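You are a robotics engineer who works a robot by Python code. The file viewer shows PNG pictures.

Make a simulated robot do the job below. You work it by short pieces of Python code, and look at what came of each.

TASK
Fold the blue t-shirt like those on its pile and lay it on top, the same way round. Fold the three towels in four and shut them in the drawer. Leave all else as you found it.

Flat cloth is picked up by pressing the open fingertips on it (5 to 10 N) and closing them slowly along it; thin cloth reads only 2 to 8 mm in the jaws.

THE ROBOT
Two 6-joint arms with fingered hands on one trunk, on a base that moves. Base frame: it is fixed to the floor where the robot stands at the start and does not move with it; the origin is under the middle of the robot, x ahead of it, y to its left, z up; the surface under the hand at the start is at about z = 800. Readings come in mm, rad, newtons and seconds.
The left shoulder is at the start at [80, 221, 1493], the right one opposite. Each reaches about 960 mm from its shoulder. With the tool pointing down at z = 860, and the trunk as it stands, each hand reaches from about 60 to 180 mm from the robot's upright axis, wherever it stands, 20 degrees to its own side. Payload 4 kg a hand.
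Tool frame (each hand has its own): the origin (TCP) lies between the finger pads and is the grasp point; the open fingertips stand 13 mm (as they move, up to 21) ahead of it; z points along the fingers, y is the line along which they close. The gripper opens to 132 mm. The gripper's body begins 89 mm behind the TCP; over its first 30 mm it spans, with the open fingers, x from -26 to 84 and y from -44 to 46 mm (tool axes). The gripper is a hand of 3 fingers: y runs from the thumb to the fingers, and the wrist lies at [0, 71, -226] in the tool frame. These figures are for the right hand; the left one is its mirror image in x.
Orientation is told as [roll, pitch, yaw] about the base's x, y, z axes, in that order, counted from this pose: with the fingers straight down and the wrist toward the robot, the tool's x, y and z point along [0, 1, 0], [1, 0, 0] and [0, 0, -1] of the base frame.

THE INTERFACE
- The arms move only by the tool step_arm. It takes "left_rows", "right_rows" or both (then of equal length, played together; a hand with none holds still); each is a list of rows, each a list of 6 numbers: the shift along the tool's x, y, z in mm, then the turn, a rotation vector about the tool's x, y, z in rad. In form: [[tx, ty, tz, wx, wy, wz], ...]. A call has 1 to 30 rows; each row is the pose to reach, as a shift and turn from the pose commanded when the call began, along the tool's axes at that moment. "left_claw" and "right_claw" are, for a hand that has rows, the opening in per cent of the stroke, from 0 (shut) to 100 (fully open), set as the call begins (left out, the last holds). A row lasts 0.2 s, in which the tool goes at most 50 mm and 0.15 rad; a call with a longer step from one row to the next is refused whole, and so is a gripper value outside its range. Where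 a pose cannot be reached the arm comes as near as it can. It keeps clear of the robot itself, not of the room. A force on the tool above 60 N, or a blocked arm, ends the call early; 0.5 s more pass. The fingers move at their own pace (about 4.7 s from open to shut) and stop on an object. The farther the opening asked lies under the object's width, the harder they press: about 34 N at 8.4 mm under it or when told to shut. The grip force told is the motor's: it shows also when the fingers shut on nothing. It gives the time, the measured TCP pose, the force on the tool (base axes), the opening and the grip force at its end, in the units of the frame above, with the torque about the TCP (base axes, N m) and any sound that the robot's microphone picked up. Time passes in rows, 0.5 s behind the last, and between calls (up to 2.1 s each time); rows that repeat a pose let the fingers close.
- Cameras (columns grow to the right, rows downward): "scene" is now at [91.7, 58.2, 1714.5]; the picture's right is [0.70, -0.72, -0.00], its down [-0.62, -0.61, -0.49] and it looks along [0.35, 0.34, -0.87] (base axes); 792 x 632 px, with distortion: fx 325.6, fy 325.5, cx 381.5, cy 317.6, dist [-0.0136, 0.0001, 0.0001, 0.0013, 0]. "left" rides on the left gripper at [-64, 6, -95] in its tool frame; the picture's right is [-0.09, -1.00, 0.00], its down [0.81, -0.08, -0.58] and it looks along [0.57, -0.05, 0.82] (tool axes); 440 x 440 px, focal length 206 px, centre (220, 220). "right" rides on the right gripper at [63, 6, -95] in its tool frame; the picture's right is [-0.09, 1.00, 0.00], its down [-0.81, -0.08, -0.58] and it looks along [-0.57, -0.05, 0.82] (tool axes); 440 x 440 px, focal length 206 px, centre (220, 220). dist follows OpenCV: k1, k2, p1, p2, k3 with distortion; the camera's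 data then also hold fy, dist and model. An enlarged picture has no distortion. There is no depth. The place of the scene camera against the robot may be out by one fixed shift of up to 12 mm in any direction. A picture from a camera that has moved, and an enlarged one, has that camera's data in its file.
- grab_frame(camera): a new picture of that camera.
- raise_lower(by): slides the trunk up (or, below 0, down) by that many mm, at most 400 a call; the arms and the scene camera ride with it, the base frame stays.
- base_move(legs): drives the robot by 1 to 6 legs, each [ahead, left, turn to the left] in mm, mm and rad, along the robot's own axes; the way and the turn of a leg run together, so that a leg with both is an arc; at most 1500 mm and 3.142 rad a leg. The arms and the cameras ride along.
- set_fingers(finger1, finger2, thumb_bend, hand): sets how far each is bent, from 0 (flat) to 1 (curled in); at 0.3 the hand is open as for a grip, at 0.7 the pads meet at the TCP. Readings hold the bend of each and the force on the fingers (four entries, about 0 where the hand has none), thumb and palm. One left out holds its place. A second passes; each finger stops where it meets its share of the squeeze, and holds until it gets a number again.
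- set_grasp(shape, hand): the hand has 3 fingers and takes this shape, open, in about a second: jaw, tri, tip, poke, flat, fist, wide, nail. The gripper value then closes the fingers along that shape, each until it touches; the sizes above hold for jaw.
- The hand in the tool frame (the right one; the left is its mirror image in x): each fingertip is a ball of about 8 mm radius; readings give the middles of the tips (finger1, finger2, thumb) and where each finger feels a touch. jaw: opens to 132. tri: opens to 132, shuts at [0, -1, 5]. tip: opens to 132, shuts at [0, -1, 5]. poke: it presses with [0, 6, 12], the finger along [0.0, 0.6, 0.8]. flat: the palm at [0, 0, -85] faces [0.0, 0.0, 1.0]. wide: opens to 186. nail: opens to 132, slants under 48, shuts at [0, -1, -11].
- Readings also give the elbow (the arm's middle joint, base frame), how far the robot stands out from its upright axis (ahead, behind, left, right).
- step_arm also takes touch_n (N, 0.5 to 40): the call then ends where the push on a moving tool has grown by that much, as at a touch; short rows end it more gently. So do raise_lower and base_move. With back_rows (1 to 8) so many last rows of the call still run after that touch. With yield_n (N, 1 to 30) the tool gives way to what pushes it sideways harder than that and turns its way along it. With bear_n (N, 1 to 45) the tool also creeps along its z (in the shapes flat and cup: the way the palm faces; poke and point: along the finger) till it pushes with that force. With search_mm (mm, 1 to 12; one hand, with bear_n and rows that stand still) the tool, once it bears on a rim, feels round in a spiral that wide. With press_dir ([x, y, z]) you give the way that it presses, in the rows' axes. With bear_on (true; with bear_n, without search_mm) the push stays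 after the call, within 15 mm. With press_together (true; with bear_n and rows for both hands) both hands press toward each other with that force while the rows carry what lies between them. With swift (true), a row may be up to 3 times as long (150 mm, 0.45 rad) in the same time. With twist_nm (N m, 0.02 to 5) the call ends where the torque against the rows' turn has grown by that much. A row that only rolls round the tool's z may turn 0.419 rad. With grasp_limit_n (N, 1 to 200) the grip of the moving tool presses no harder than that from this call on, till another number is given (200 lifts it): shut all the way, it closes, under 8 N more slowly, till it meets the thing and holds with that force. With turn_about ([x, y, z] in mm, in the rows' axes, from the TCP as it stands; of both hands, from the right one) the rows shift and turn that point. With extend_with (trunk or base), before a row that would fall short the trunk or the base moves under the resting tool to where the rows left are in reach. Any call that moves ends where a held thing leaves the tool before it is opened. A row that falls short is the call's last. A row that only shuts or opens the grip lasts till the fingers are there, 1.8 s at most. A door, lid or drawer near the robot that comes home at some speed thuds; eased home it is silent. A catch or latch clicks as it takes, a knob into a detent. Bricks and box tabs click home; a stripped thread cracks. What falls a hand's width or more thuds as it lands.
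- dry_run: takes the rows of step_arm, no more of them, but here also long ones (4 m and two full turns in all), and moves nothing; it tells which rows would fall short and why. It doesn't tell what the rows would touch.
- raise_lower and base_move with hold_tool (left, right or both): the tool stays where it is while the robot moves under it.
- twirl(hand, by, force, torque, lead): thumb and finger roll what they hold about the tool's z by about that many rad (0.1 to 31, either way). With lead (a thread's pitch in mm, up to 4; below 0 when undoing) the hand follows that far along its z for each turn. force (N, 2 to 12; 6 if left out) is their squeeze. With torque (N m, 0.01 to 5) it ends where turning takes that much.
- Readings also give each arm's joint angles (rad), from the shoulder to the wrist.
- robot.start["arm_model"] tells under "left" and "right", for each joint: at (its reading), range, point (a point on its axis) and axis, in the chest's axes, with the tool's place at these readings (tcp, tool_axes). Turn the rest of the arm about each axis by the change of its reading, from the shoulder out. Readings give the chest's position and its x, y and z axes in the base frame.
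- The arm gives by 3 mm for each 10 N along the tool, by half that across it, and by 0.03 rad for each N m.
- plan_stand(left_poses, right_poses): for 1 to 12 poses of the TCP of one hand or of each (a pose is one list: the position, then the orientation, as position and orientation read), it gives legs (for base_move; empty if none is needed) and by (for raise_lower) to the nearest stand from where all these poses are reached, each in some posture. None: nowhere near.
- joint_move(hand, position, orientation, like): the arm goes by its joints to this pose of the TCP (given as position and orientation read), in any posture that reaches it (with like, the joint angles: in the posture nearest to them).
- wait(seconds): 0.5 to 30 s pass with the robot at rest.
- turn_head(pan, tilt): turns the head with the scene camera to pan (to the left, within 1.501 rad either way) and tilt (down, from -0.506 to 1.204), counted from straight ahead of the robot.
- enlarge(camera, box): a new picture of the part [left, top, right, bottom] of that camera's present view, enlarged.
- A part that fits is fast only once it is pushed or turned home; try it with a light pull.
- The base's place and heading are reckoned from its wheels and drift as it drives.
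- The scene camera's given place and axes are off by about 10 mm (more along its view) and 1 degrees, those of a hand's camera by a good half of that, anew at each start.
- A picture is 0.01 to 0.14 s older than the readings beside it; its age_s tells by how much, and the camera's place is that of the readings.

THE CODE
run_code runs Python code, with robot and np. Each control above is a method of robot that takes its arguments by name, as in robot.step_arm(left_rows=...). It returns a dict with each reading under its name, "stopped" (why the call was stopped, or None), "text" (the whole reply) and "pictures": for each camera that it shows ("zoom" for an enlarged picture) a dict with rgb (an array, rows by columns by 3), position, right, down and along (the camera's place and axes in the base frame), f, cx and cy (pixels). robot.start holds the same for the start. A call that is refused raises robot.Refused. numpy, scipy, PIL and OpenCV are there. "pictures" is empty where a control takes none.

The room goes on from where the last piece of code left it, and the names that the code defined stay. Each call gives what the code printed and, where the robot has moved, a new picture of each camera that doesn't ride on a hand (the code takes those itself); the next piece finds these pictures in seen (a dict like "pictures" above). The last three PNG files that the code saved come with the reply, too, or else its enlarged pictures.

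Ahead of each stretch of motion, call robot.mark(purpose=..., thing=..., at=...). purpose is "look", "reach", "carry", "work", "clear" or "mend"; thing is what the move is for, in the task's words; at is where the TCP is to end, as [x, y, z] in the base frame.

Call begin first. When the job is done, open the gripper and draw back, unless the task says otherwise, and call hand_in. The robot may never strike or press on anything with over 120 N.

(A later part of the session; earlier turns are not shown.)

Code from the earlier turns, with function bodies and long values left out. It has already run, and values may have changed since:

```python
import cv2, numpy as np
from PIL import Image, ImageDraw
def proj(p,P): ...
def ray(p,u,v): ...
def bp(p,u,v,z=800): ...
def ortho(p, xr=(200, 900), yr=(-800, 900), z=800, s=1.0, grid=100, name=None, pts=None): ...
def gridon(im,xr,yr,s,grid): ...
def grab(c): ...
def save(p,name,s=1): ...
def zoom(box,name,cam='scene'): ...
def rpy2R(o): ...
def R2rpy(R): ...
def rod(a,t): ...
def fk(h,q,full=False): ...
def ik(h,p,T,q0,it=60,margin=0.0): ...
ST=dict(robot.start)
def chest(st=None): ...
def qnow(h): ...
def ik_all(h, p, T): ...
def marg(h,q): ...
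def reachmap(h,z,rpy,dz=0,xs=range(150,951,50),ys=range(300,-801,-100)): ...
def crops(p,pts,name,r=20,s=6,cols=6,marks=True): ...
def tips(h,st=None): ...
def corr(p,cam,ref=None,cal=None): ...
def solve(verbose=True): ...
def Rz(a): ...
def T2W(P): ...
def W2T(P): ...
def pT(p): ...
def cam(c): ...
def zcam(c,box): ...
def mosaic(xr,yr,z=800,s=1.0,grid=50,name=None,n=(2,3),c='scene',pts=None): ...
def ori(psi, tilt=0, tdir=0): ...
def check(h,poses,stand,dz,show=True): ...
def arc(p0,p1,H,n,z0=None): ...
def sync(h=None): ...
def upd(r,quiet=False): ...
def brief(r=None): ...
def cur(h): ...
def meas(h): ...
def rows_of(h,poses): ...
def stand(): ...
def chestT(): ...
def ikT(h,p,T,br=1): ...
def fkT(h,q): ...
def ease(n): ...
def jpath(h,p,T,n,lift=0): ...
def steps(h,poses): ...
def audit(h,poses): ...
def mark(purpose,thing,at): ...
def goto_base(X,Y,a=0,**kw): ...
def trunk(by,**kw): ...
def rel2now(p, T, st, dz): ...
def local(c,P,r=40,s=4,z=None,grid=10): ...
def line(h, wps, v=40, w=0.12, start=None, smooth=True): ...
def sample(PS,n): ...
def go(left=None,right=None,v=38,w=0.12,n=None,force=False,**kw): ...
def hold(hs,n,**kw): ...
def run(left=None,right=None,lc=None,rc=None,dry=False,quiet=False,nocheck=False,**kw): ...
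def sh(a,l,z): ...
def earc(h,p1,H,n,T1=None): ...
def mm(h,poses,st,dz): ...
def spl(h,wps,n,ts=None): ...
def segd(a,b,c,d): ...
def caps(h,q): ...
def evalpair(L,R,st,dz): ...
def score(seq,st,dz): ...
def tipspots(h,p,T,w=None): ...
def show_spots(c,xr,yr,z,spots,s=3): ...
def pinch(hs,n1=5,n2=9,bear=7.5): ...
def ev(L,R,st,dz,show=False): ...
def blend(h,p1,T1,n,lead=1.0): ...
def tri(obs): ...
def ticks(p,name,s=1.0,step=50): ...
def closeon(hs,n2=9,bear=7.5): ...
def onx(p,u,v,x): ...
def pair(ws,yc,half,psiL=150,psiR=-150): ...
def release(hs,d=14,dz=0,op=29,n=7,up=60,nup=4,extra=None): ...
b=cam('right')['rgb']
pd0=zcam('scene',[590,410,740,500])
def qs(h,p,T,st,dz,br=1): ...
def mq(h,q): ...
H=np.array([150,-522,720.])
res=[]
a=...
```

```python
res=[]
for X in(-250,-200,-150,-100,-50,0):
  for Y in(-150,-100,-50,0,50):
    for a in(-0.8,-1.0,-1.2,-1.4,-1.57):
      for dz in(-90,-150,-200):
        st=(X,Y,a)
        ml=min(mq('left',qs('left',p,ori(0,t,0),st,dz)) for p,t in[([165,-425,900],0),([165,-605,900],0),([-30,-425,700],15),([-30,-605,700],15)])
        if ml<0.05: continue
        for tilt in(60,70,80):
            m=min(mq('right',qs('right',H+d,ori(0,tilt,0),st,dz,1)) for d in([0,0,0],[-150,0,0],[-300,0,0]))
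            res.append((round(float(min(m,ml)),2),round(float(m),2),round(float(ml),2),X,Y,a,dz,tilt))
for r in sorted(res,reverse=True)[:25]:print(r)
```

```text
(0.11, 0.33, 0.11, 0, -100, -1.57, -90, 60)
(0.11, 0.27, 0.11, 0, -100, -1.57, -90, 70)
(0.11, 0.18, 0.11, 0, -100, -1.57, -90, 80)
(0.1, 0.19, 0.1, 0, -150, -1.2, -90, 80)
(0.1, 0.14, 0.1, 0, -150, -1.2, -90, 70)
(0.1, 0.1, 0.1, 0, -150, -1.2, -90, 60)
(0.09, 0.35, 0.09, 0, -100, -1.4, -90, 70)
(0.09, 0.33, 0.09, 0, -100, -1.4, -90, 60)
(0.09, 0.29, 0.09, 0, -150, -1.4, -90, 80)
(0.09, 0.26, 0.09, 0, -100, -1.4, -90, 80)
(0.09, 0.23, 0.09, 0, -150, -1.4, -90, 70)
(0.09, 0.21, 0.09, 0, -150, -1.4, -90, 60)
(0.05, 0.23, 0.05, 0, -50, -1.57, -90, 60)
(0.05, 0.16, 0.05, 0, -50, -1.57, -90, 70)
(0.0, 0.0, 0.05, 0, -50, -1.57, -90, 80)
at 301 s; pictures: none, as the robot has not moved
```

```python
np.set_printoptions(precision=2,suppress=True,linewidth=160)
for st,dz in[((-50,-50,-1.2),-150),((-50,-100,-1.4),-150),((-50,-100,-1.4),-120)]:
    print(st,dz)
    check('left',[(p,ori(0,t,0)) for p,t in[([165,-425,900],0),([165,-605,900],0),([-30,-425,700],15),([-30,-605,700],15)]],st,dz)
for st,dz in[((-50,50,-0.6),-150),((-50,0,-0.9),-150),((-50,50,-0.9),-150),((30,50,-0.6),-150)]:
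    print(st,dz)
    check('right',[(p,ori(180,t,0)) for p,t in[([165,-425,900],0),([165,-605,900],0),([-30,-425,700],15),([-30,-605,700],15)]],st,dz)
```

```text
(-50, -50, -1.2) -150
left [ 165 -425  900] [-0.23  0.11  2.03  0.82 -2.08  1.87] m -0.07 elbow [ 193. -119.  974.] wrist [ 236. -425. 1125.]
left [ 165 -605  900] [-0.27  0.56  1.35  0.74 -1.89  1.73] m 0.11 elbow [ 204. -272. 1045.] wrist [ 236. -605. 1125.]
left [ -30 -425  700] [-0.85  0.14  1.42  0.4  -1.36  2.01] m 0.64 elbow [ 140. -122.  977.] wrist [ -18. -425.  935.]
left [ -30 -605  700] out of reach
(-50, -100, -1.4) -150
left [ 165 -425  900] [ 0.03 -0.13  2.29  0.84 -2.13  1.85] m -0.12 elbow [ 176. -126.  966.] wrist [ 236. -425. 1126.]
left [ 165 -605  900] [-0.05  0.31  1.75  0.79 -2.02  1.82] m -0.01 elbow [ 197. -288.  998.] wrist [ 236. -605. 1125.]
left [ -30 -425  700] [-0.77 -0.09  1.68  0.37 -1.35  2.14] m 0.66 elbow [ 176. -143.  966.] wrist [ -18. -425.  935.]
left [ -30 -605  700] [-0.57  0.37  1.1   0.42 -1.32  1.9 ] m 0.69 elbow [ 112. -295. 1007.] wrist [ -19. -605.  935.]
(-50, -100, -1.4) -120
left [ 165 -425  900] [ 0.03 -0.17  2.23  0.8  -2.06  1.77] m -0.06 elbow [ 174. -112.  997.] wrist [ 236. -425. 1126.]
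left [ 165 -605  900] [-0.05  0.28  1.69  0.76 -1.96  1.76] m 0.05 elbow [ 196. -279. 1024.] wrist [ 236. -605. 1125.]
left [ -30 -425  700] [-0.77 -0.08  1.58  0.38 -1.27  2.1 ] m 0.74 elbow [ 174. -146.  996.] wrist [ -18. -425.  935.]
left [ -30 -605  700] [-0.57  0.4   0.97  0.43 -1.22  1.85] m 0.79 elbow [ 109. -303. 1042.] wrist [ -18. -605.  935.]
(-50, 50, -0.6) -150
right [ 165 -425  900] [ 0.27 -0.05  2.22  0.52 -1.66  2.45] m 0.35 elbow [-101. -191.  966.] wrist [  94. -425. 1125.]
right [ 165 -605  900] [ 0.52  0.32  1.73  0.62 -1.68  2.21] m 0.33 elbow [ -45. -316.  999.] wrist [  95. -604. 1125.]
right [ -30 -425  700] [ 1.14 -0.33  1.79  0.94 -1.65  1.38] m 0.36 elbow [-98. -93. 975.] wrist [-155. -424.  899.]
right [ -30 -605  700] [ 1.07  0.15  1.3   0.95 -1.58  1.41] m 0.42 elbow [-122. -270.  977.] wrist [-155. -604.  898.]
(-50, 0, -0.9) -150
right [ 165 -425  900] [-0.2   0.02  2.13  0.42 -1.58  2.58] m 0.42 elbow [-141. -229.  968.] wrist [  94. -425. 1126.]
right [ 165 -605  900] [ 0.08  0.36  1.68  0.56 -1.6   2.31] m 0.41 elbow [ -84. -337. 1004.] wrist [  94. -605. 1125.]
right [ -30 -425  700] [ 0.58 -0.39  1.83  0.97 -1.42  1.52] m 0.59 elbow [-187.  -91.  981.] wrist [-155. -424.  899.]
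right [ -30 -605  700] [ 0.62  0.09  1.38  0.96 -1.47  1.52] m 0.54 elbow [-173. -268.  972.] wrist [-155. -604.  899.]
(-50, 50, -0.9) -150
right [ 165 -425  900] [-0.11  0.11  2.03  0.48 -1.6   2.5 ] m 0.40 elbow [-122. -204.  974.] wrist [  94. -425. 1125.]
right [ 165 -605  900] [ 0.13  0.46  1.51  0.58 -1.57  2.23] m 0.43 elbow [ -74. -322. 1024.] wrist [  94. -605. 1125.]
right [ -30 -425  700] [ 0.59 -0.26  1.73  0.96 -1.45  1.54] m 0.55 elbow [-181.  -88.  970.] wrist [-155. -424.  899.]
right [ -30 -605  700] [ 0.62  0.23  1.19  0.97 -1.45  1.48] m 0.56 elbow [-171. -272.  986.] wrist [-155. -604.  899.]
(30, 50, -0.6) -150
right [ 165 -425  900] [ 0.49 -0.17  2.33  0.62 -1.76  2.29] m 0.23 elbow [ -45. -153.  966.] wrist [  95. -424. 1125.]
right [ 165 -605  900] [ 0.68  0.25  1.84  0.68 -1.79  2.12] m 0.21 elbow [   5. -302.  988.] wrist [  95. -604. 1125.]
right [ -30 -425  700] [ 1.43 -0.26  1.74  0.88 -1.88  1.21] m 0.13 elbow [  -5. -122.  970.] wrist [-155. -424.  898.]
right [ -30 -605  700] [ 1.25  0.2   1.24  0.92 -1.72  1.3 ] m 0.29 elbow [ -63. -283.  981.] wrist [-155. -604.  898.]
at 301 s; pictures: none, as the robot has not moved
```

```python
res=[]
for X in(0,20,40,60,80):
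  for Y in(40,70,100,130):
    for a in(-0.3,-0.4,-0.5,-0.6,-0.7):
      for dz in(-120,-150,-180):
        st=(X,Y,a)
        mp=min(mq('right',qs('right',p,ori(-90),st,dz)) for p in([562,181,816],[540,150,900]))
        if mp<0.0: continue
        ml=min(mq('right',qs('right',p,ori(180,t,0),st,dz)) for p,t in[([165,-425,900],0),([165,-605,900],0),([-30,-425,700],10),([-30,-605,700],10)])
        for tilt in(55,62,70):
            m=min(mq('right',qs('right',H+d,ori(0,tilt,0),st,dz,1)) for d in([0,0,0],[-150,0,0],[-290,0,0]))
            res.append((round(float(min(m,ml,mp)),2),round(float(m),2),round(float(ml),2),round(float(mp),2),X,Y,a,dz,tilt))
for r in sorted(res,reverse=True)[:20]:print(r)
check('right',[(H+d,ori(0,65,0)) for d in([-60,0,25],[0,0,0],[-150,0,0],[-290,0,0])],(-50,50,-0.6),-150);
```

```text
(0.18, 0.28, 0.19, 0.18, 60, 130, -0.7, -150, 55)
(0.18, 0.24, 0.19, 0.18, 20, 130, -0.5, -150, 55)
(0.18, 0.22, 0.18, 0.22, 80, 100, -0.6, -120, 55)
(0.18, 0.2, 0.19, 0.18, 20, 130, -0.5, -150, 62)
(0.18, 0.19, 0.19, 0.18, 60, 130, -0.7, -150, 62)
(0.17, 0.29, 0.19, 0.17, 40, 130, -0.6, -150, 55)
(0.17, 0.21, 0.19, 0.17, 40, 130, -0.6, -150, 62)
(0.16, 0.31, 0.16, 0.21, 80, 100, -0.7, -150, 55)
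(0.16, 0.26, 0.16, 0.25, 60, 130, -0.6, -150, 55)
(0.16, 0.25, 0.16, 0.25, 80, 130, -0.7, -150, 55)
(0.16, 0.23, 0.16, 0.21, 80, 100, -0.7, -150, 62)
(0.16, 0.2, 0.16, 0.25, 40, 130, -0.5, -150, 55)
(0.16, 0.17, 0.16, 0.25, 60, 130, -0.6, -150, 62)
(0.16, 0.17, 0.16, 0.25, 40, 130, -0.5, -150, 62)
(0.15, 0.37, 0.15, 0.15, 20, 130, -0.6, -180, 55)
(0.15, 0.36, 0.15, 0.15, 40, 130, -0.7, -180, 55)
(0.15, 0.31, 0.15, 0.15, 20, 130, -0.6, -180, 62)
(0.15, 0.3, 0.15, 0.15, 40, 130, -0.7, -180, 62)
(0.15, 0.28, 0.15, 0.21, 60, 100, -0.6, -150, 55)
(0.15, 0.24, 0.15, 0.21, 60, 100, -0.6, -150, 62)
right [  90. -522.  745.] [ 0.89 -0.08  1.58  0.43 -1.47 -1.52] m 0.53 elbow [-112. -183.  965.] wrist [ -83. -521.  904.]
right [ 150. -522.  720.] [ 0.72 -0.04  1.47  0.43 -1.33 -1.4 ] m 0.67 elbow [-107. -198.  966.] wrist [ -23. -521.  879.]
right [   0. -522.  720.] [ 1.15 -0.06  1.48  0.43 -1.51 -1.79] m 0.50 elbow [-115. -193.  965.] wrist [-173. -521.  878.]
right [-140. -522.  720.] [ 1.5   0.08  1.33  0.37 -1.63 -2.12] m 0.37 elbow [-146. -234.  971.] wrist [-312. -521.  878.]
at 301 s; pictures: none, as the robot has not moved
```

```python
pc=cam('scene');c0,C0=chestT();camrel=C0.T@(np.array(pc['position'])-c0);print(camrel)
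def vis(target,poses,st,dz):
    c=np.array([st[0],st[1],1492.+dz]);C=Rz(st[2]);t=C.T@(np.array(target,float)-c);out=[]
    for h,(p,T) in poses.items():
        q=qs(h,p,T,st,dz)
        out.append([int(segd(camrel,t,a,b)-r) for a,b,r in caps(h,q)])
    return out
SD=(20,130,-0.55);DZ=-155
for p,psi in[([415,-321,980],-110),([430,-250,980],-110),([430,-150,980],-100),([330,-330,980],-110)]:
    print(p,np.round(qs('right',p,ori(psi),SD,DZ),2),vis(H,{'right':(p,ori(psi))},SD,DZ),vis([30,-520,700],{'right':(p,ori(psi))},SD,DZ))
print(vis([30,-520,700],{'right':([562,181,860],ori(-90))},SD,DZ))
check('left',[([505,442,980],ori(120)),([520,480,980],ori(120))],SD,DZ);
print(ev(([520,480,980],ori(120)),([562,181,816],ori(-90)),SD,DZ,True))
```

```text
[105.3    3.49 202.86]
[415, -321, 980] [ 0.05  0.51  1.71  0.88 -2.2   1.87] [[-11, 44, 244, 241, 238, 270]] [[-17, 69, 301, 312, 318, 338]]
[430, -250, 980] [-0.09  0.46  1.8   0.86 -2.14  1.99] [[10, 51, 237, 250, 261, 281]] [[3, 81, 297, 310, 324, 340]]
[430, -150, 980] [-0.29  0.41  1.88  0.87 -2.15  2.04] [[39, 73, 237, 254, 274, 288]] [[6, 102, 293, 314, 330, 345]]
[330, -330, 980] [ 0.17  0.37  1.94  0.97 -2.33  1.89] [[27, 36, 174, 160, 153, 191]] [[-12, 56, 227, 237, 234, 261]]
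[[0, 205, 500, 552, 606, 615]]
left [505 442 980] [ 1.25  0.16  2.26  0.98 -2.28  2.11] m -0.27 elbow [275. 339. 974.] wrist [ 470.  503. 1205.]
left [520 480 980] [ 1.3   0.24  2.14  0.97 -2.29  2.05] m -0.28 elbow [292. 362. 983.] wrist [ 485.  541. 1205.]
[ 1.3   0.24  2.14  0.97 -2.29  2.05] [-0.89  0.78  0.74  0.68 -1.31  1.8 ]
(-0.28, 0)
at 301 s; pictures: none, as the robot has not moved
```

```python
PR=([430,-150,985],ori(-85,28,-5));PL=([545,495,985],ori(110,28,32))
print(ev(PL,PR,SD,DZ,True),vis(H,{'right':PR},SD,DZ))
dzn=chestT()[0][2]-1492;print(dzn)
l=rel2now(*PL,SD,DZ-dzn);r=rel2now(*PR,SD,DZ-dzn);print(l[0],r[0])
lp=jpath('left',*l,14,lift=10);rp=jpath('right',*r,14,lift=10)
print(audit('left',lp),audit('right',rp))
print([np.round(p).tolist() for p,T in lp[::3]],[np.round(p).tolist() for p,T in rp[::3]])
run(lp,rp,dry=True)
```

```text
[ 1.33  0.07  2.32  0.86 -2.07  1.52] [-0.25  0.19  2.16  0.84 -2.01  1.52]
(-0.06, 0) [[71, 47, 149, 182, 239, 244]]
-89.79999999999995
[ 196.82  801.23 1050.2 ] [ 438.96  192.45 1050.2 ]
left n 14 steps [58.31  0.06] min margin -0.06 at 13 min z 894 elbow z 1031
right n 14 steps [20.76  0.16] min margin -0.01 at 13 min z 894 elbow z 1038
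-0.05793299750195846 -0.008427028951863313
[[513.0, 352.0, 894.0], [495.0, 492.0, 930.0], [425.0, 643.0, 975.0], [317.0, 749.0, 1014.0], [221.0, 795.0, 1043.0]] [[513.0, 43.0, 894.0], [503.0, 72.0, 931.0], [488.0, 110.0, 976.0], [468.0, 151.0, 1015.0], [446.0, 185.0, 1044.0]]
left hand would fall short: row 13, 14 (row 13: joint 5 at its end (1 is at the shoulder); short by 12.0 mm and 0.017 rad; the last pose is in reach with the trunk moved by 50.0 mm; with extend_with the robot looks for a place from which the rows are in reach)
left fingertips at the last pose, as now bent (base frame): [[83.0, 843.0, 1054.0], [72.0, 825.0, 1043.0], [125.0, 807.0, 1044.0]]
right fingertips at the last pose, as now bent (base frame): [[440.0, 232.0, 1052.0], [425.0, 217.0, 1041.0], [395.0, 265.0, 1043.0]]
at 301 s; pictures: scene
```

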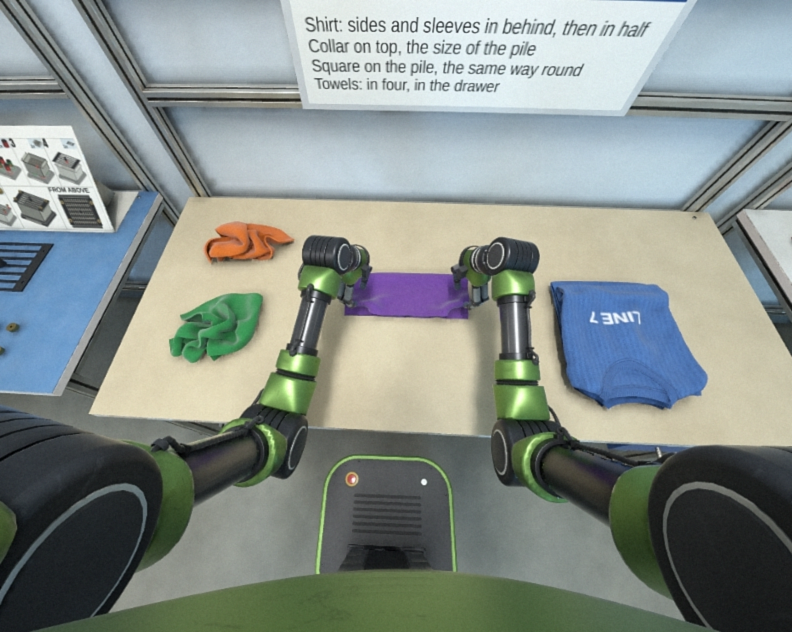

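```python
PR=([440,-150,965],ori(-85,38,-5));PL=([570,430,950],ori(125,35,22))
print(ev(PL,PR,SD,DZ,True),vis(H,{'right':PR},SD,DZ),ev(PL,([562,181,816],ori(-90)),SD,DZ))
l=rel2now(*PL,SD,DZ-dzn);r=rel2now(*PR,SD,DZ-dzn);print(l[0],r[0])
lp=jpath('left',*l,16,lift=15);rp=jpath('right',*r,16,lift=10)
ml,mr=audit('left',lp),audit('right',rp)
if min(ml,mr)>0.03:
    mark('reach','drawer handle',r[0])
    run(lp,rp,quiet=True)
    mark('reach','drawer handle',PR[0])
    goto_base(*SD)
    trunk(DZ-(chestT()[0][2]-1492))
    upd(robot.turn_head(pan=-0.45,tilt=1.1),True)
    print(stand(),meas('left')[0],meas('right')[0])
```

```text
[ 1.2  -0.19  2.37  0.85 -1.58  1.58] [-0.24  0.07  2.18  0.81 -1.81  1.32]
(0.19, 300) [[84, 46, 118, 169, 245, 247]] (0.12, 158)
[ 252.31  759.16 1015.2 ] [ 447.45  197.71 1030.2 ]
left n 16 steps [44.31  0.06] min margin 0.19 at 15 min z 890 elbow z 1026
right n 16 steps [17.58  0.14] min margin 0.19 at 15 min z 891 elbow z 1031
t=307.5 stopped=None
  left p=[572.4, 418.0, 1015.0] F=[0.5, -0.8, -0.7] w=39.4 g=0.0 ff=[0.1, 0.1, 0.0, 0.0, 0.0, 0.0] q=[1.21, -0.2, 2.38, 0.85, -1.58, 1.58]
  right p=[432.1, -158.9, 1029.2] F=[1.7, 0.0, 0.5] w=40.0 g=0.1 ff=[0.0, 0.0, 0.0, 0.0, 0.1, 0.0] q=[-0.23, 0.06, 2.19, 0.81, -1.82, 1.31]
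  stand [ 17.29 129.16  -0.57]
t=308.8 stopped=None
  left p=[572.8, 417.8, 950.3] F=[0.8, -1.2, 0.0] w=39.4 g=0.1 ff=[0.0, 0.0, 0.1, 0.1, 0.0, 0.0] q=[1.21, -0.2, 2.38, 0.85, -1.58, 1.58]
  right p=[432.4, -159.4, 965.0] F=[1.8, 0.9, 0.4] w=40.0 g=0.1 ff=[0.0, 0.1, 0.0, 0.1, 0.1, 0.0] q=[-0.23, 0.06, 2.19, 0.81, -1.82, 1.31]
[ 17.27 129.06  -0.57] [572.43 417.78 949.7 ] [ 432.08 -158.97  963.9 ]
at 310 s; pictures: scene
```

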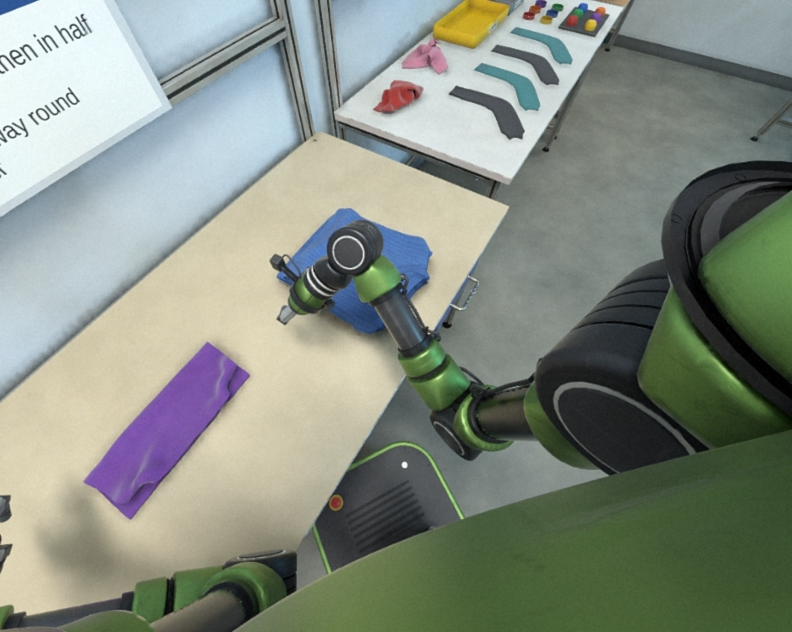

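```python
pd1=zcam('scene',[415,255,515,335]);ticks(pd1,'z.png',1.5)
mosaic((420,720),(-50,420),s=2.5,z=806,name='m.png',n=(2,2));
print(cam('scene')['position'])
```

```text
[  85.37   47.86 1539.8 ]
at 310 s; pictures: z.png, m.png
```

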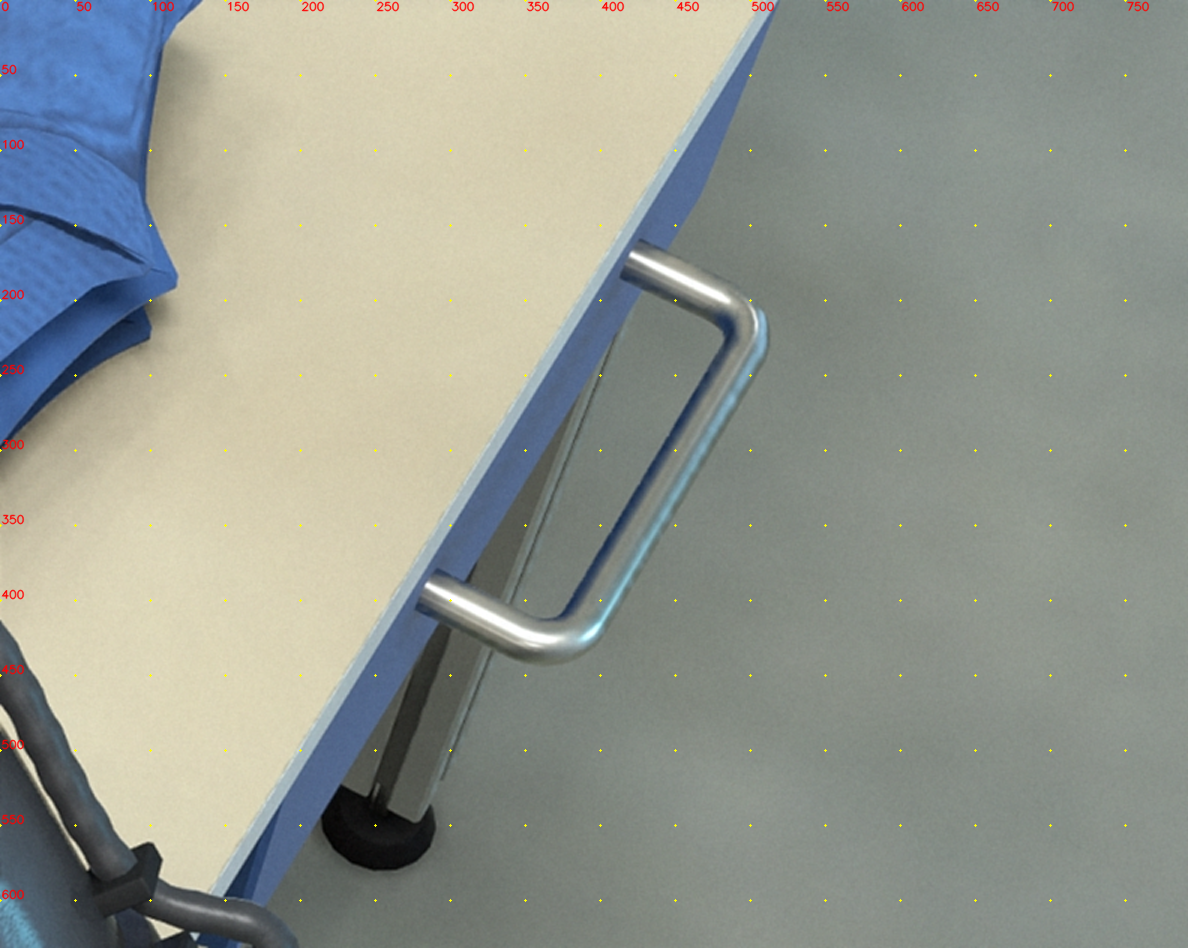

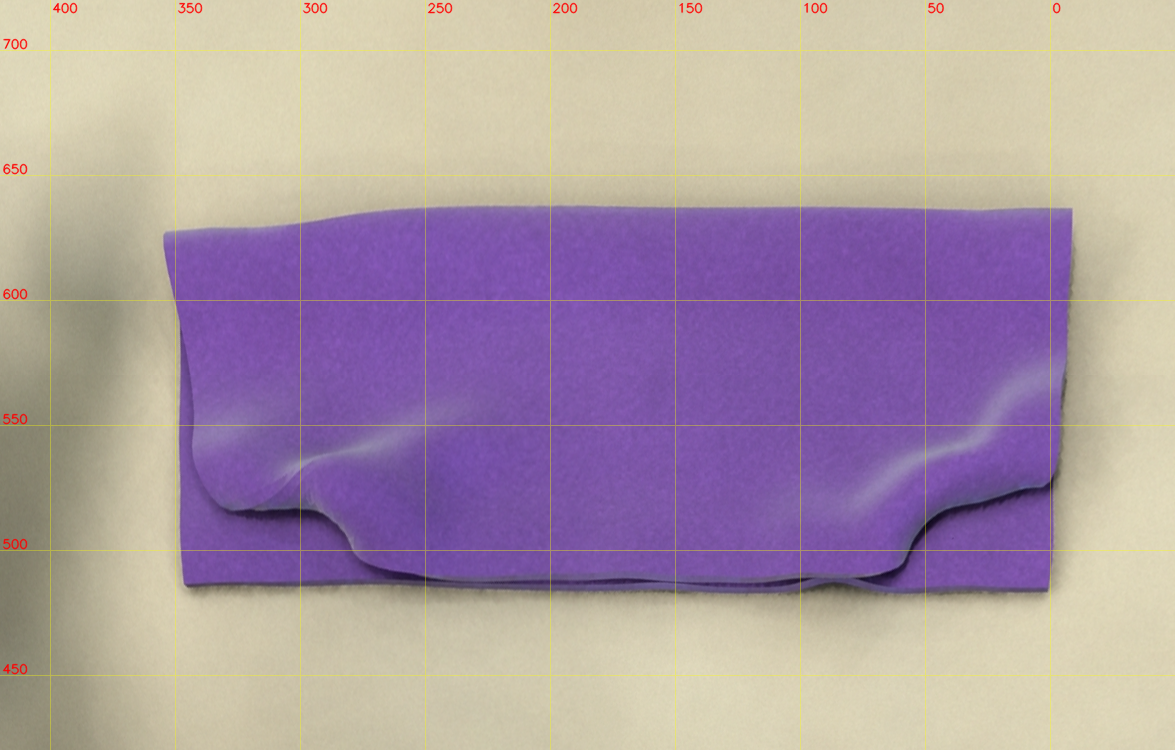

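```python
print(tri([(pd0,(349,274)),(pd1,(285,392))]))
for z in(680,700,720,740): print(z,[np.round(bp(pd1,u,v,z)[:2]).tolist() for u,v in[(285,392),(420,172),(378,438),(503,215),(444,325)]])
print('edge',[np.round(bp(pd1,u,v,802)[:2]).tolist() for u,v in[(140,593),(300,345),(505,0)]])
print('edge pd0',[np.round(bp(pd0,u,v,802)[:2]).tolist() for u,v in[(0,236),(300,252),(550,264)]])
def onX(p,u,v,X):
    a=bp(p,u,v,802);b=bp(p,u,v,600);t=(X-a[0])/(b[0]-a[0]);return np.round(a+t*(b-a))
for X in(178,182,186):print(X,'pd0 front lower left',onX(pd0,105,281,X),'post',onX(pd0,349,274,X),'| pd1 lower right',onX(pd1,470,127,X),onX(pd1,285,392,X))
```

```text
(array([ 179.98, -484.48,  696.77]), [6.1, 6.1])
680 [[176.0, -497.0], [174.0, -620.0], [137.0, -497.0], [137.0, -618.0], [136.0, -557.0]]
700 [[174.0, -485.0], [172.0, -605.0], [135.0, -484.0], [135.0, -603.0], [135.0, -543.0]]
720 [[172.0, -472.0], [170.0, -589.0], [134.0, -472.0], [134.0, -587.0], [133.0, -529.0]]
740 [[170.0, -459.0], [168.0, -574.0], [133.0, -459.0], [133.0, -572.0], [132.0, -515.0]]
edge [[171.0, -328.0], [167.0, -439.0], [166.0, -612.0]]
edge pd0 [[179.0, -250.0], [178.0, -382.0], [178.0, -491.0]]
178 pd0 front lower left [ 178. -364.  688.] post [ 178. -443.  748.] | pd1 lower right [ 178. -758.  549.] [ 178. -509.  662.]
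182 pd0 front lower left [ 182. -383.  659.] post [ 182. -463.  721.] | pd1 lower right [ 182. -793.  506.] [ 182. -533.  624.]
186 pd0 front lower left [ 186. -401.  631.] post [ 186. -484.  694.] | pd1 lower right [ 186. -828.  463.] [ 186. -557.  586.]
at 310 s; pictures: none, as the robot has not moved
```

```python
TH_=ori(0,60,0)
W=[([320,-275,975],ori(-62,45,-25)),([170,-430,945],ori(-32,52,-25)),([65,-520,850],ori(-8,58,-6)),([45,-535,775],TH_)]
rp=spl('right',W,22,ts=[0,1,2.3,3.4,4.1])
m=audit('right',rp)
print(np.round([ikT('right',*x) for x in rp[::3]],2))
if m>0.05:
    mark('reach','drawer handle',W[-1][0])
    run(None,rp)
    ph=cam('right');ticks(ph,'h.png',2)
```

```text
right n 22 steps [39.2   0.11] min margin -0.23 at 8 min z 775 elbow z 960
[[-0.21  0.06  2.21  0.79 -1.88  1.26]
 [-0.09  0.    2.33  0.67 -2.07  0.99]
 [ 0.13 -0.08  2.43  0.49 -2.2   0.5 ]
 [ 0.49 -0.11  2.4   0.34 -2.23 -0.17]
 [ 0.83 -0.07  2.25  0.27 -2.1  -0.8 ]
 [ 1.08  0.04  1.91  0.32 -1.94 -1.31]
 [ 1.15  0.12  1.64  0.33 -1.79 -1.58]
 [ 1.17  0.16  1.44  0.34 -1.66 -1.72]]
at 310 s; pictures: none, as the robot has not moved
```

```python
W=[([345,-290,965],ori(-62,50,-22)),([205,-445,935],ori(-32,60,-30)),([85,-525,850],ori(-8,62,-12)),([45,-535,775],TH_)]
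rp=spl('right',W,22,ts=[0,1,2.3,3.4,4.1])
m=audit('right',rp)
print(np.round([ikT('right',*x) for x in rp[::3]],2))
if m>0.03:
    mark('reach','drawer handle',W[-1][0])
    run(None,rp)
    ph=cam('right');ticks(ph,'h.png',2)
```

```text
right n 22 steps [37.98  0.11] min margin -0.06 at 7 min z 775 elbow z 960
[[-0.2   0.06  2.2   0.79 -1.86  1.24]
 [-0.07 -0.    2.28  0.67 -1.98  0.91]
 [ 0.14 -0.08  2.34  0.51 -2.05  0.42]
 [ 0.43 -0.13  2.33  0.32 -2.01 -0.16]
 [ 0.75 -0.14  2.23  0.28 -1.85 -0.73]
 [ 1.03 -0.02  1.93  0.36 -1.77 -1.25]
 [ 1.14  0.08  1.67  0.37 -1.72 -1.55]
 [ 1.17  0.16  1.44  0.34 -1.66 -1.72]]
at 310 s; pictures: none, as the robot has not moved
```

```python
W=[([360,-290,955],ori(-62,57,-20)),([215,-455,930],ori(-32,65,-30)),([88,-525,850],ori(-8,63,-12)),([45,-535,775],TH_)]
rp=spl('right',W,22,ts=[0,1,2.3,3.4,4.1])
m=audit('right',rp)
if m>0.03:
    mark('reach','drawer handle',W[-1][0])
    run(None,rp)
    ph=cam('right');ticks(ph,'h.png',2)
```

```text
right n 22 steps [40.71  0.12] min margin 0.12 at 7 min z 775 elbow z 960
t=315.1 stopped=None
  left p=[571.8, 416.9, 950.2] F=[1.0, -1.0, 0.1] w=39.4 g=0.1 ff=[0.1, 0.1, 0.0, 0.0, 0.1, 0.0] q=[1.21, -0.2, 2.38, 0.85, -1.58, 1.58]
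  right p=[44.2, -535.1, 773.3] F=[2.9, 1.7, 0.4] w=40.0 g=0.0 ff=[0.0, 0.0, 0.0, 0.0, 0.0, 0.0] q=[1.19, 0.17, 1.44, 0.35, -1.67, -1.73]
  TEXT: right joints allow a turn about the tool's z of: [0.524, -1.222]
at 315 s; pictures: scene, h.png
```

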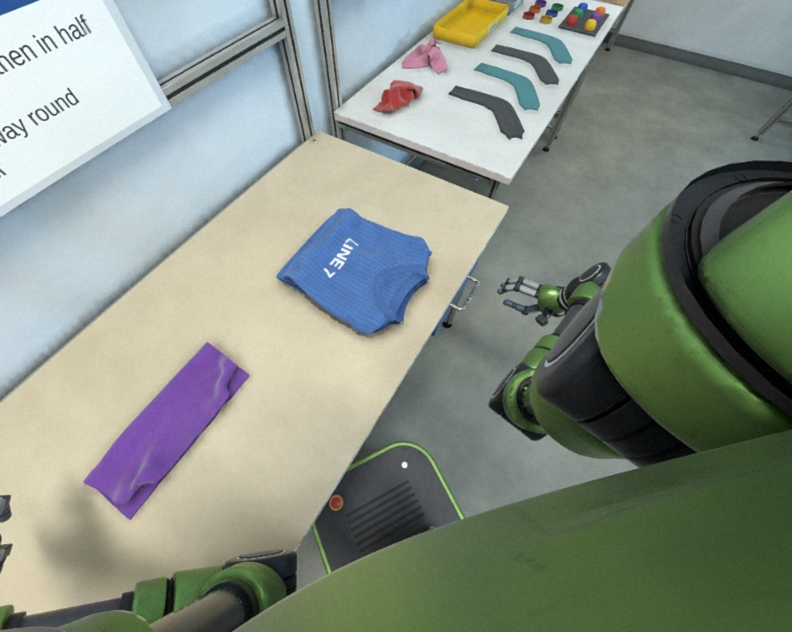

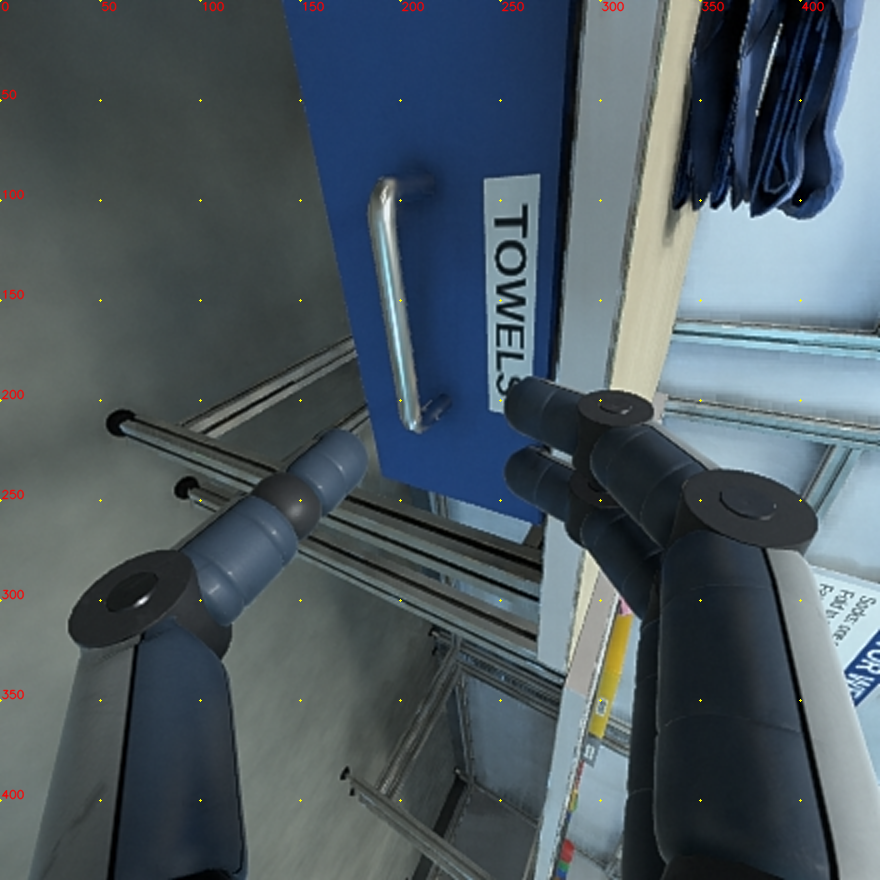

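```python
pz=zcam('right',[140,70,300,230]);ticks(pz,'h.png',2)
pd2=zcam('scene',[415,255,515,335])
print('left bend',tri([(pd2,(372,432)),(ph,(191,95))]))
print('right bend',tri([(pd2,(498,214)),(ph,(207,212))]))
print('left post',tri([(pd2,(285,392)),(ph,(214,92))]))
print('right post',tri([(pd2,(420,172)),(ph,(222,202))]))
print('lower right corner',tri([(pd2,(470,127)),(ph,(191,238))]))
for X in(172,176):
    print(X,[onX(ph,u,v,X) for u,v in[(191,238),(272,262),(141,0),(287,0),(280,150),(291,0),(333,0),(306,200)]])
```

```text
left bend (array([ 135.85, -479.98,  701.57]), [4.5, 4.5])
right bend (array([ 137.16, -602.32,  695.97]), [2.5, 2.5])
left post (array([ 171.93, -480.29,  701.84]), [3.2, 3.2])
right post (array([ 171.73, -605.91,  696.7 ]), [1.5, 1.5])
lower right corner (array([ 170.47, -693.05,  626.38]), [2.1, 2.1])
172 [array([ 172., -693.,  624.]), array([ 172., -688.,  769.]), array([ 172., -400.,  629.]), array([ 172., -426.,  767.]), array([ 172., -530.,  769.]), array([ 172., -427.,  769.]), array([ 172., -432.,  797.]), array([ 172., -581.,  800.])]
176 [array([ 176., -697.,  620.]), array([ 176., -692.,  768.]), array([ 176., -399.,  625.]), array([ 176., -425.,  765.]), array([ 176., -532.,  768.]), array([ 176., -426.,  768.]), array([ 176., -431.,  796.]), array([ 176., -583.,  800.])]
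at 315 s; pictures: h.png
```

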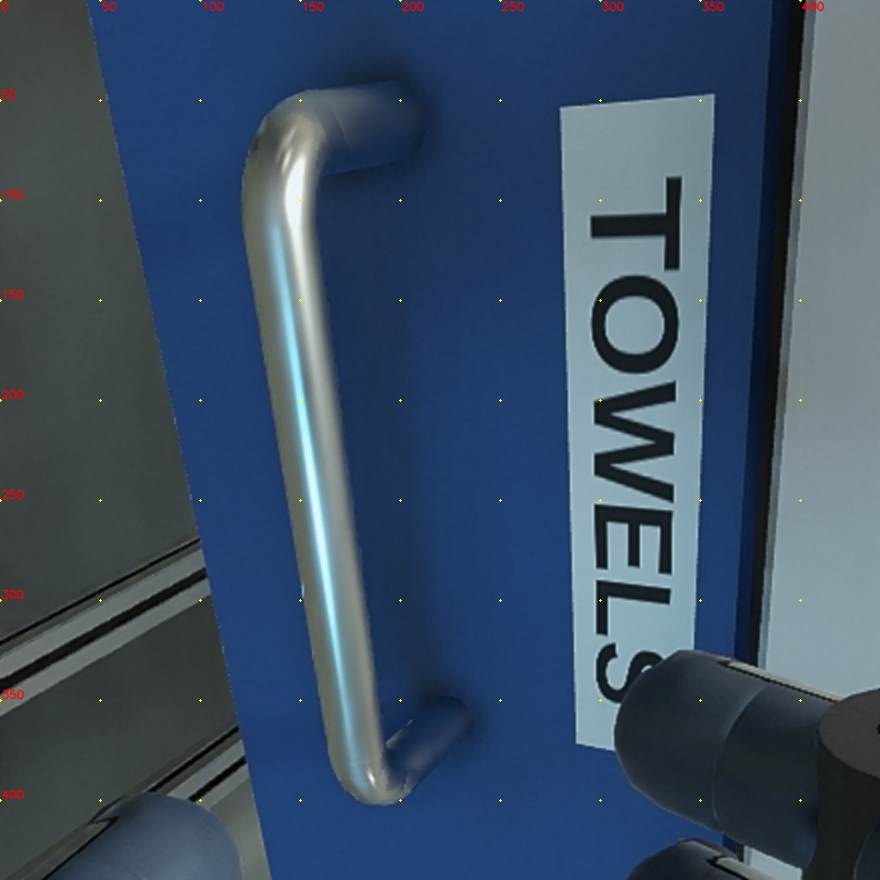

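```python
G=np.array([137.5,-540,697.5])
check('right',[(G+[d,0,0],TH_) for d in(0,-150,-250,-300)],stand(),chestT()[0][2]-1492)
mark('reach','drawer handle',G)
rp=spl('right',[(G-TH_[:,2]*45,TH_),(G,TH_)],8,ts=[0,1.4,2.6]);audit('right',rp)
run(None,rp,rc=26,quiet=True)
print(meas('right')[0],ST['right_ft_force'])
ph=cam('right');save(ph,'h.png',2)
print(proj(ph,np.array([[135,-480,701.],[135,-604,697]])))
```

```text
right [ 138. -540.  698.] [ 0.96  0.2   1.16  0.35 -1.36 -1.61] m 0.64 elbow [ -34. -212.  977.] wrist [ -21. -539.  870.]
right [ -12. -540.  698.] [ 1.29  0.26  1.08  0.33 -1.45 -1.92] m 0.55 elbow [ -77. -228.  985.] wrist [-170. -539.  870.]
right [-112. -540.  698.] [ 1.49  0.4   0.88  0.31 -1.45 -2.12] m 0.38 elbow [-123. -259. 1006.] wrist [-270. -539.  869.]
right [-162. -540.  698.] [ 1.57  0.51  0.69  0.29 -1.4  -2.22] m 0.30 elbow [-156. -282. 1028.] wrist [-320. -539.  869.]
right n 8 steps [20.04  0.  ] min margin 0.38 at 0 min z 698 elbow z 973
[ 137.03 -540.89  696.2 ] [2.5, 1.5, 0.4]
[[211.44 105.51]
 [226.53 297.85]]
at 317 s; pictures: scene, h.png
```

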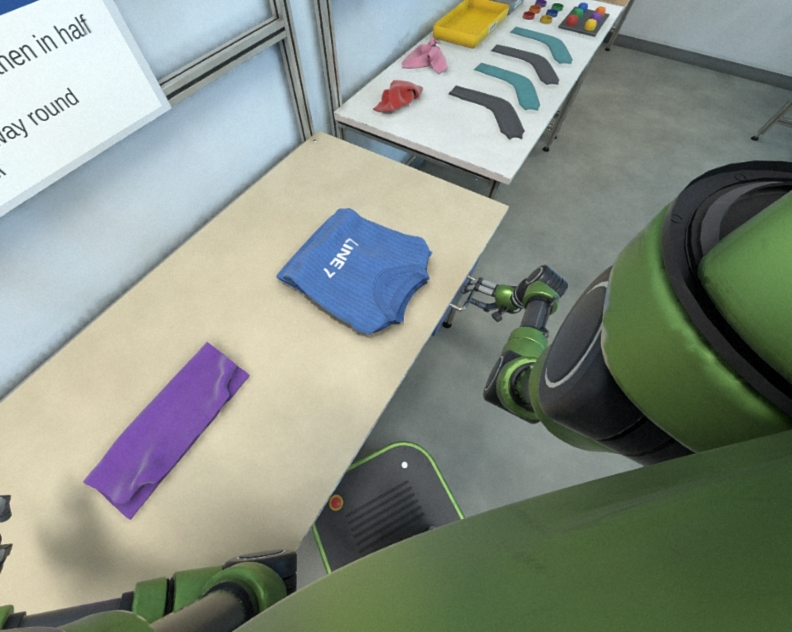

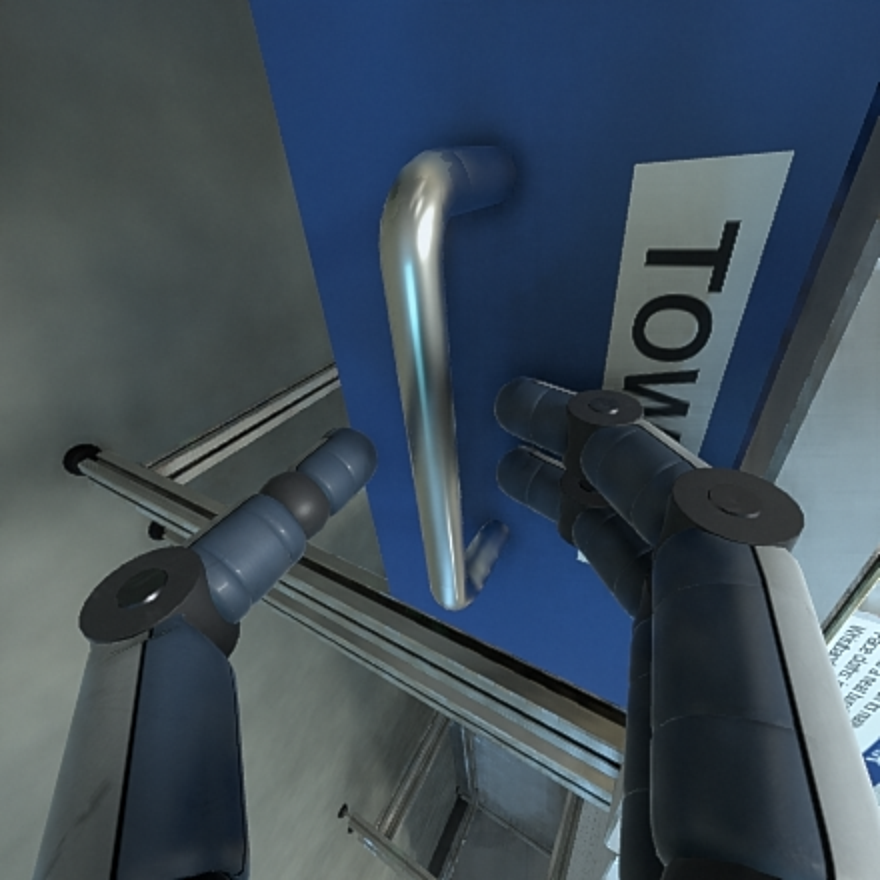

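```python
mark('work','drawer',G+[-170,2,0])
hold(['right'],1,rc=0,nocheck=True)
print(ST['right_fingertips'])
rp=[(G+np.array([-170,2,0])*t,TH_) for t in (1-np.cos(np.pi*np.arange(1,15)/14))/2]
r=run(None,rp)
print([l for l in r['text'].split('\n') if 'sound' in l or 'heard' in l])
ph=cam('right');save(ph,'h.png',2)
pz=zcam('scene',[400,240,600,400]);ticks(pz,'z.png',1.5)
```

```text
t=319.3 stopped=None
  left p=[572.4, 416.7, 950.0] F=[0.5, -1.1, 0.0] w=39.4 g=0.0 ff=[0.0, 0.0, 0.0, 0.0, 0.1, 0.0] q=[1.21, -0.2, 2.38, 0.85, -1.58, 1.58]
  right p=[140.1, -540.2, 693.6] F=[9.0, 0.7, -0.6] w=0.0 g=33.4 ff=[10.6, 10.0, 0.0, 0.1, 22.7, 0.0] q=[0.97, 0.21, 1.15, 0.36, -1.36, -1.62]
  TEXT: right joints allow a turn about the tool's z of: [1.222, -1.222]
[[12.5, 0.2, 4.2], [-11.6, 0.8, 2.4], [-0.4, -4.3, 0.8]]
t=322.6 stopped=None
  left p=[572.0, 416.5, 950.3] F=[0.8, -1.0, -0.1] w=39.4 g=0.0 ff=[0.1, 0.1, 0.0, 0.1, 0.0, 0.0] q=[1.21, -0.2, 2.38, 0.85, -1.58, 1.58]
  right p=[-29.0, -536.3, 693.0] F=[8.8, 4.4, 0.0] w=0.0 g=34.1 ff=[0.0, 0.0, 0.1, 0.0, 25.8, 0.0] q=[1.34, 0.28, 1.04, 0.33, -1.46, -1.97]
  TEXT: right joints allow a turn about the tool's z of: [0.873, -0.873]
[]
at 323 s; pictures: scene, h.png, z.png
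```

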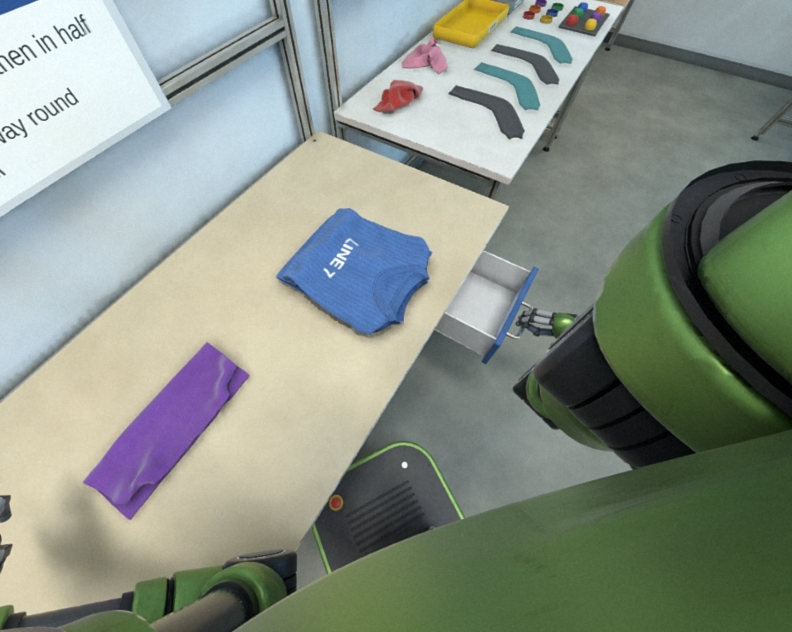

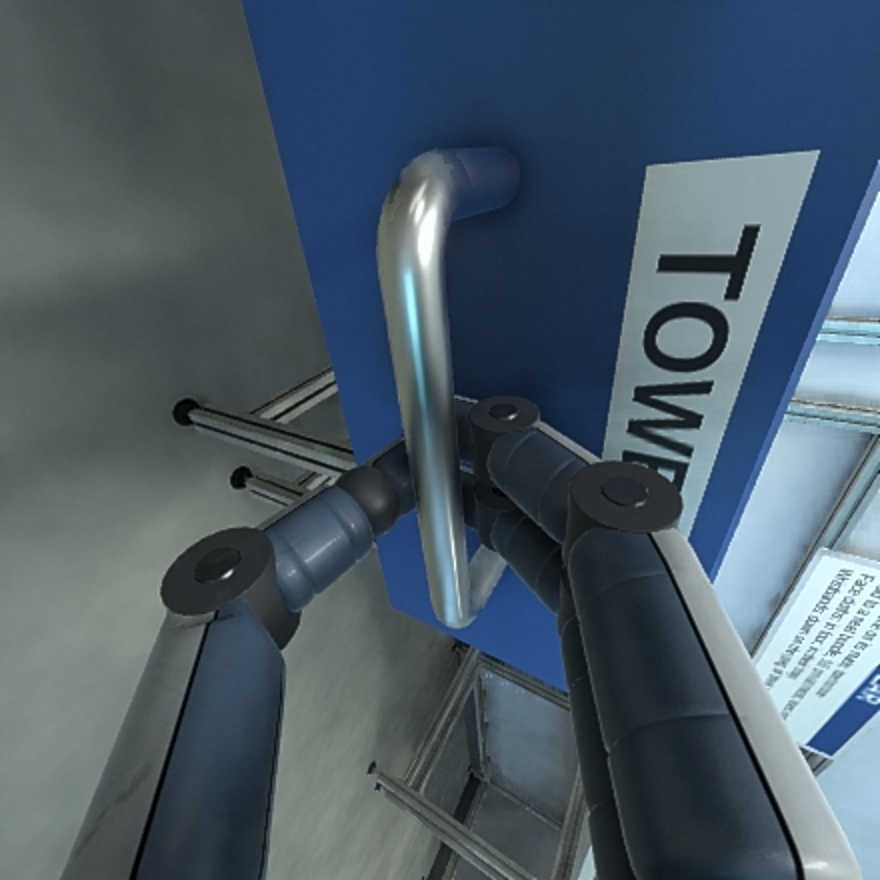

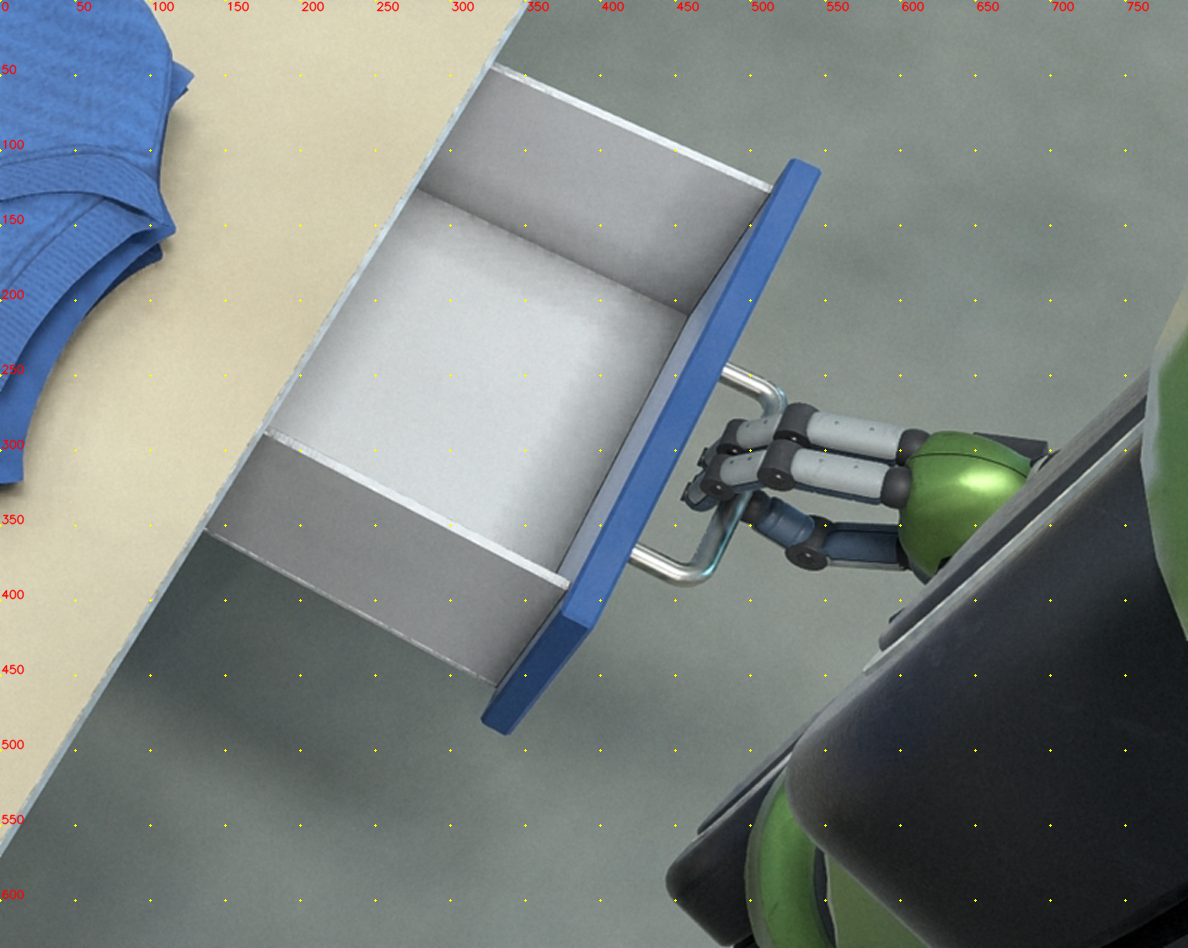

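```python
p0=cur('right')[0];print(p0)
mark('work','drawer',p0+[-145,5,0])
rp=[(p0+np.array([-145,5,0])*t,TH_) for t in np.arange(1,16)/15]
print(audit('right',rp))
r=run(None,rp,touch_n=9)
print([l for l in r['text'].split('\n') if 'sound' in l or 'heard' in l])
pz=zcam('scene',[400,230,640,420]);ticks(pz,'z.png',1.5)
```

```text
[ -32.5 -538.   697.5]
right n 15 steps [9.67 0.  ] min margin 0.26 at 14 min z 698 elbow z 987
0.26232045792335446
t=327.6 stopped=stopped in row 12 (right hand): the force on the tool changed by as much as was asked; the commanded pose now lies on the row's line, as far along as the tool got
  left p=[571.4, 415.9, 950.5] F=[1.0, -1.3, -0.5] w=39.4 g=0.2 ff=[0.0, 0.1, 0.0, 0.0, 0.0, 0.0] q=[1.21, -0.2, 2.38, 0.85, -1.58, 1.58]
  right p=[-127.0, -533.5, 691.3] F=[7.6, 0.9, 1.0] w=0.0 g=33.6 ff=[0.0, 0.0, 0.0, 0.0, 0.1, 0.0] q=[1.53, 0.43, 0.81, 0.3, -1.44, -2.17]
  TEXT: right joints allow a turn about the tool's z of: [0.524, -0.698] | stopped in row 12 (right hand): the force on the tool changed by as much as was asked; the commanded pose now lies on the row's line, as far along as the tool got
[]
at 328 s; pictures: scene, z.png
```

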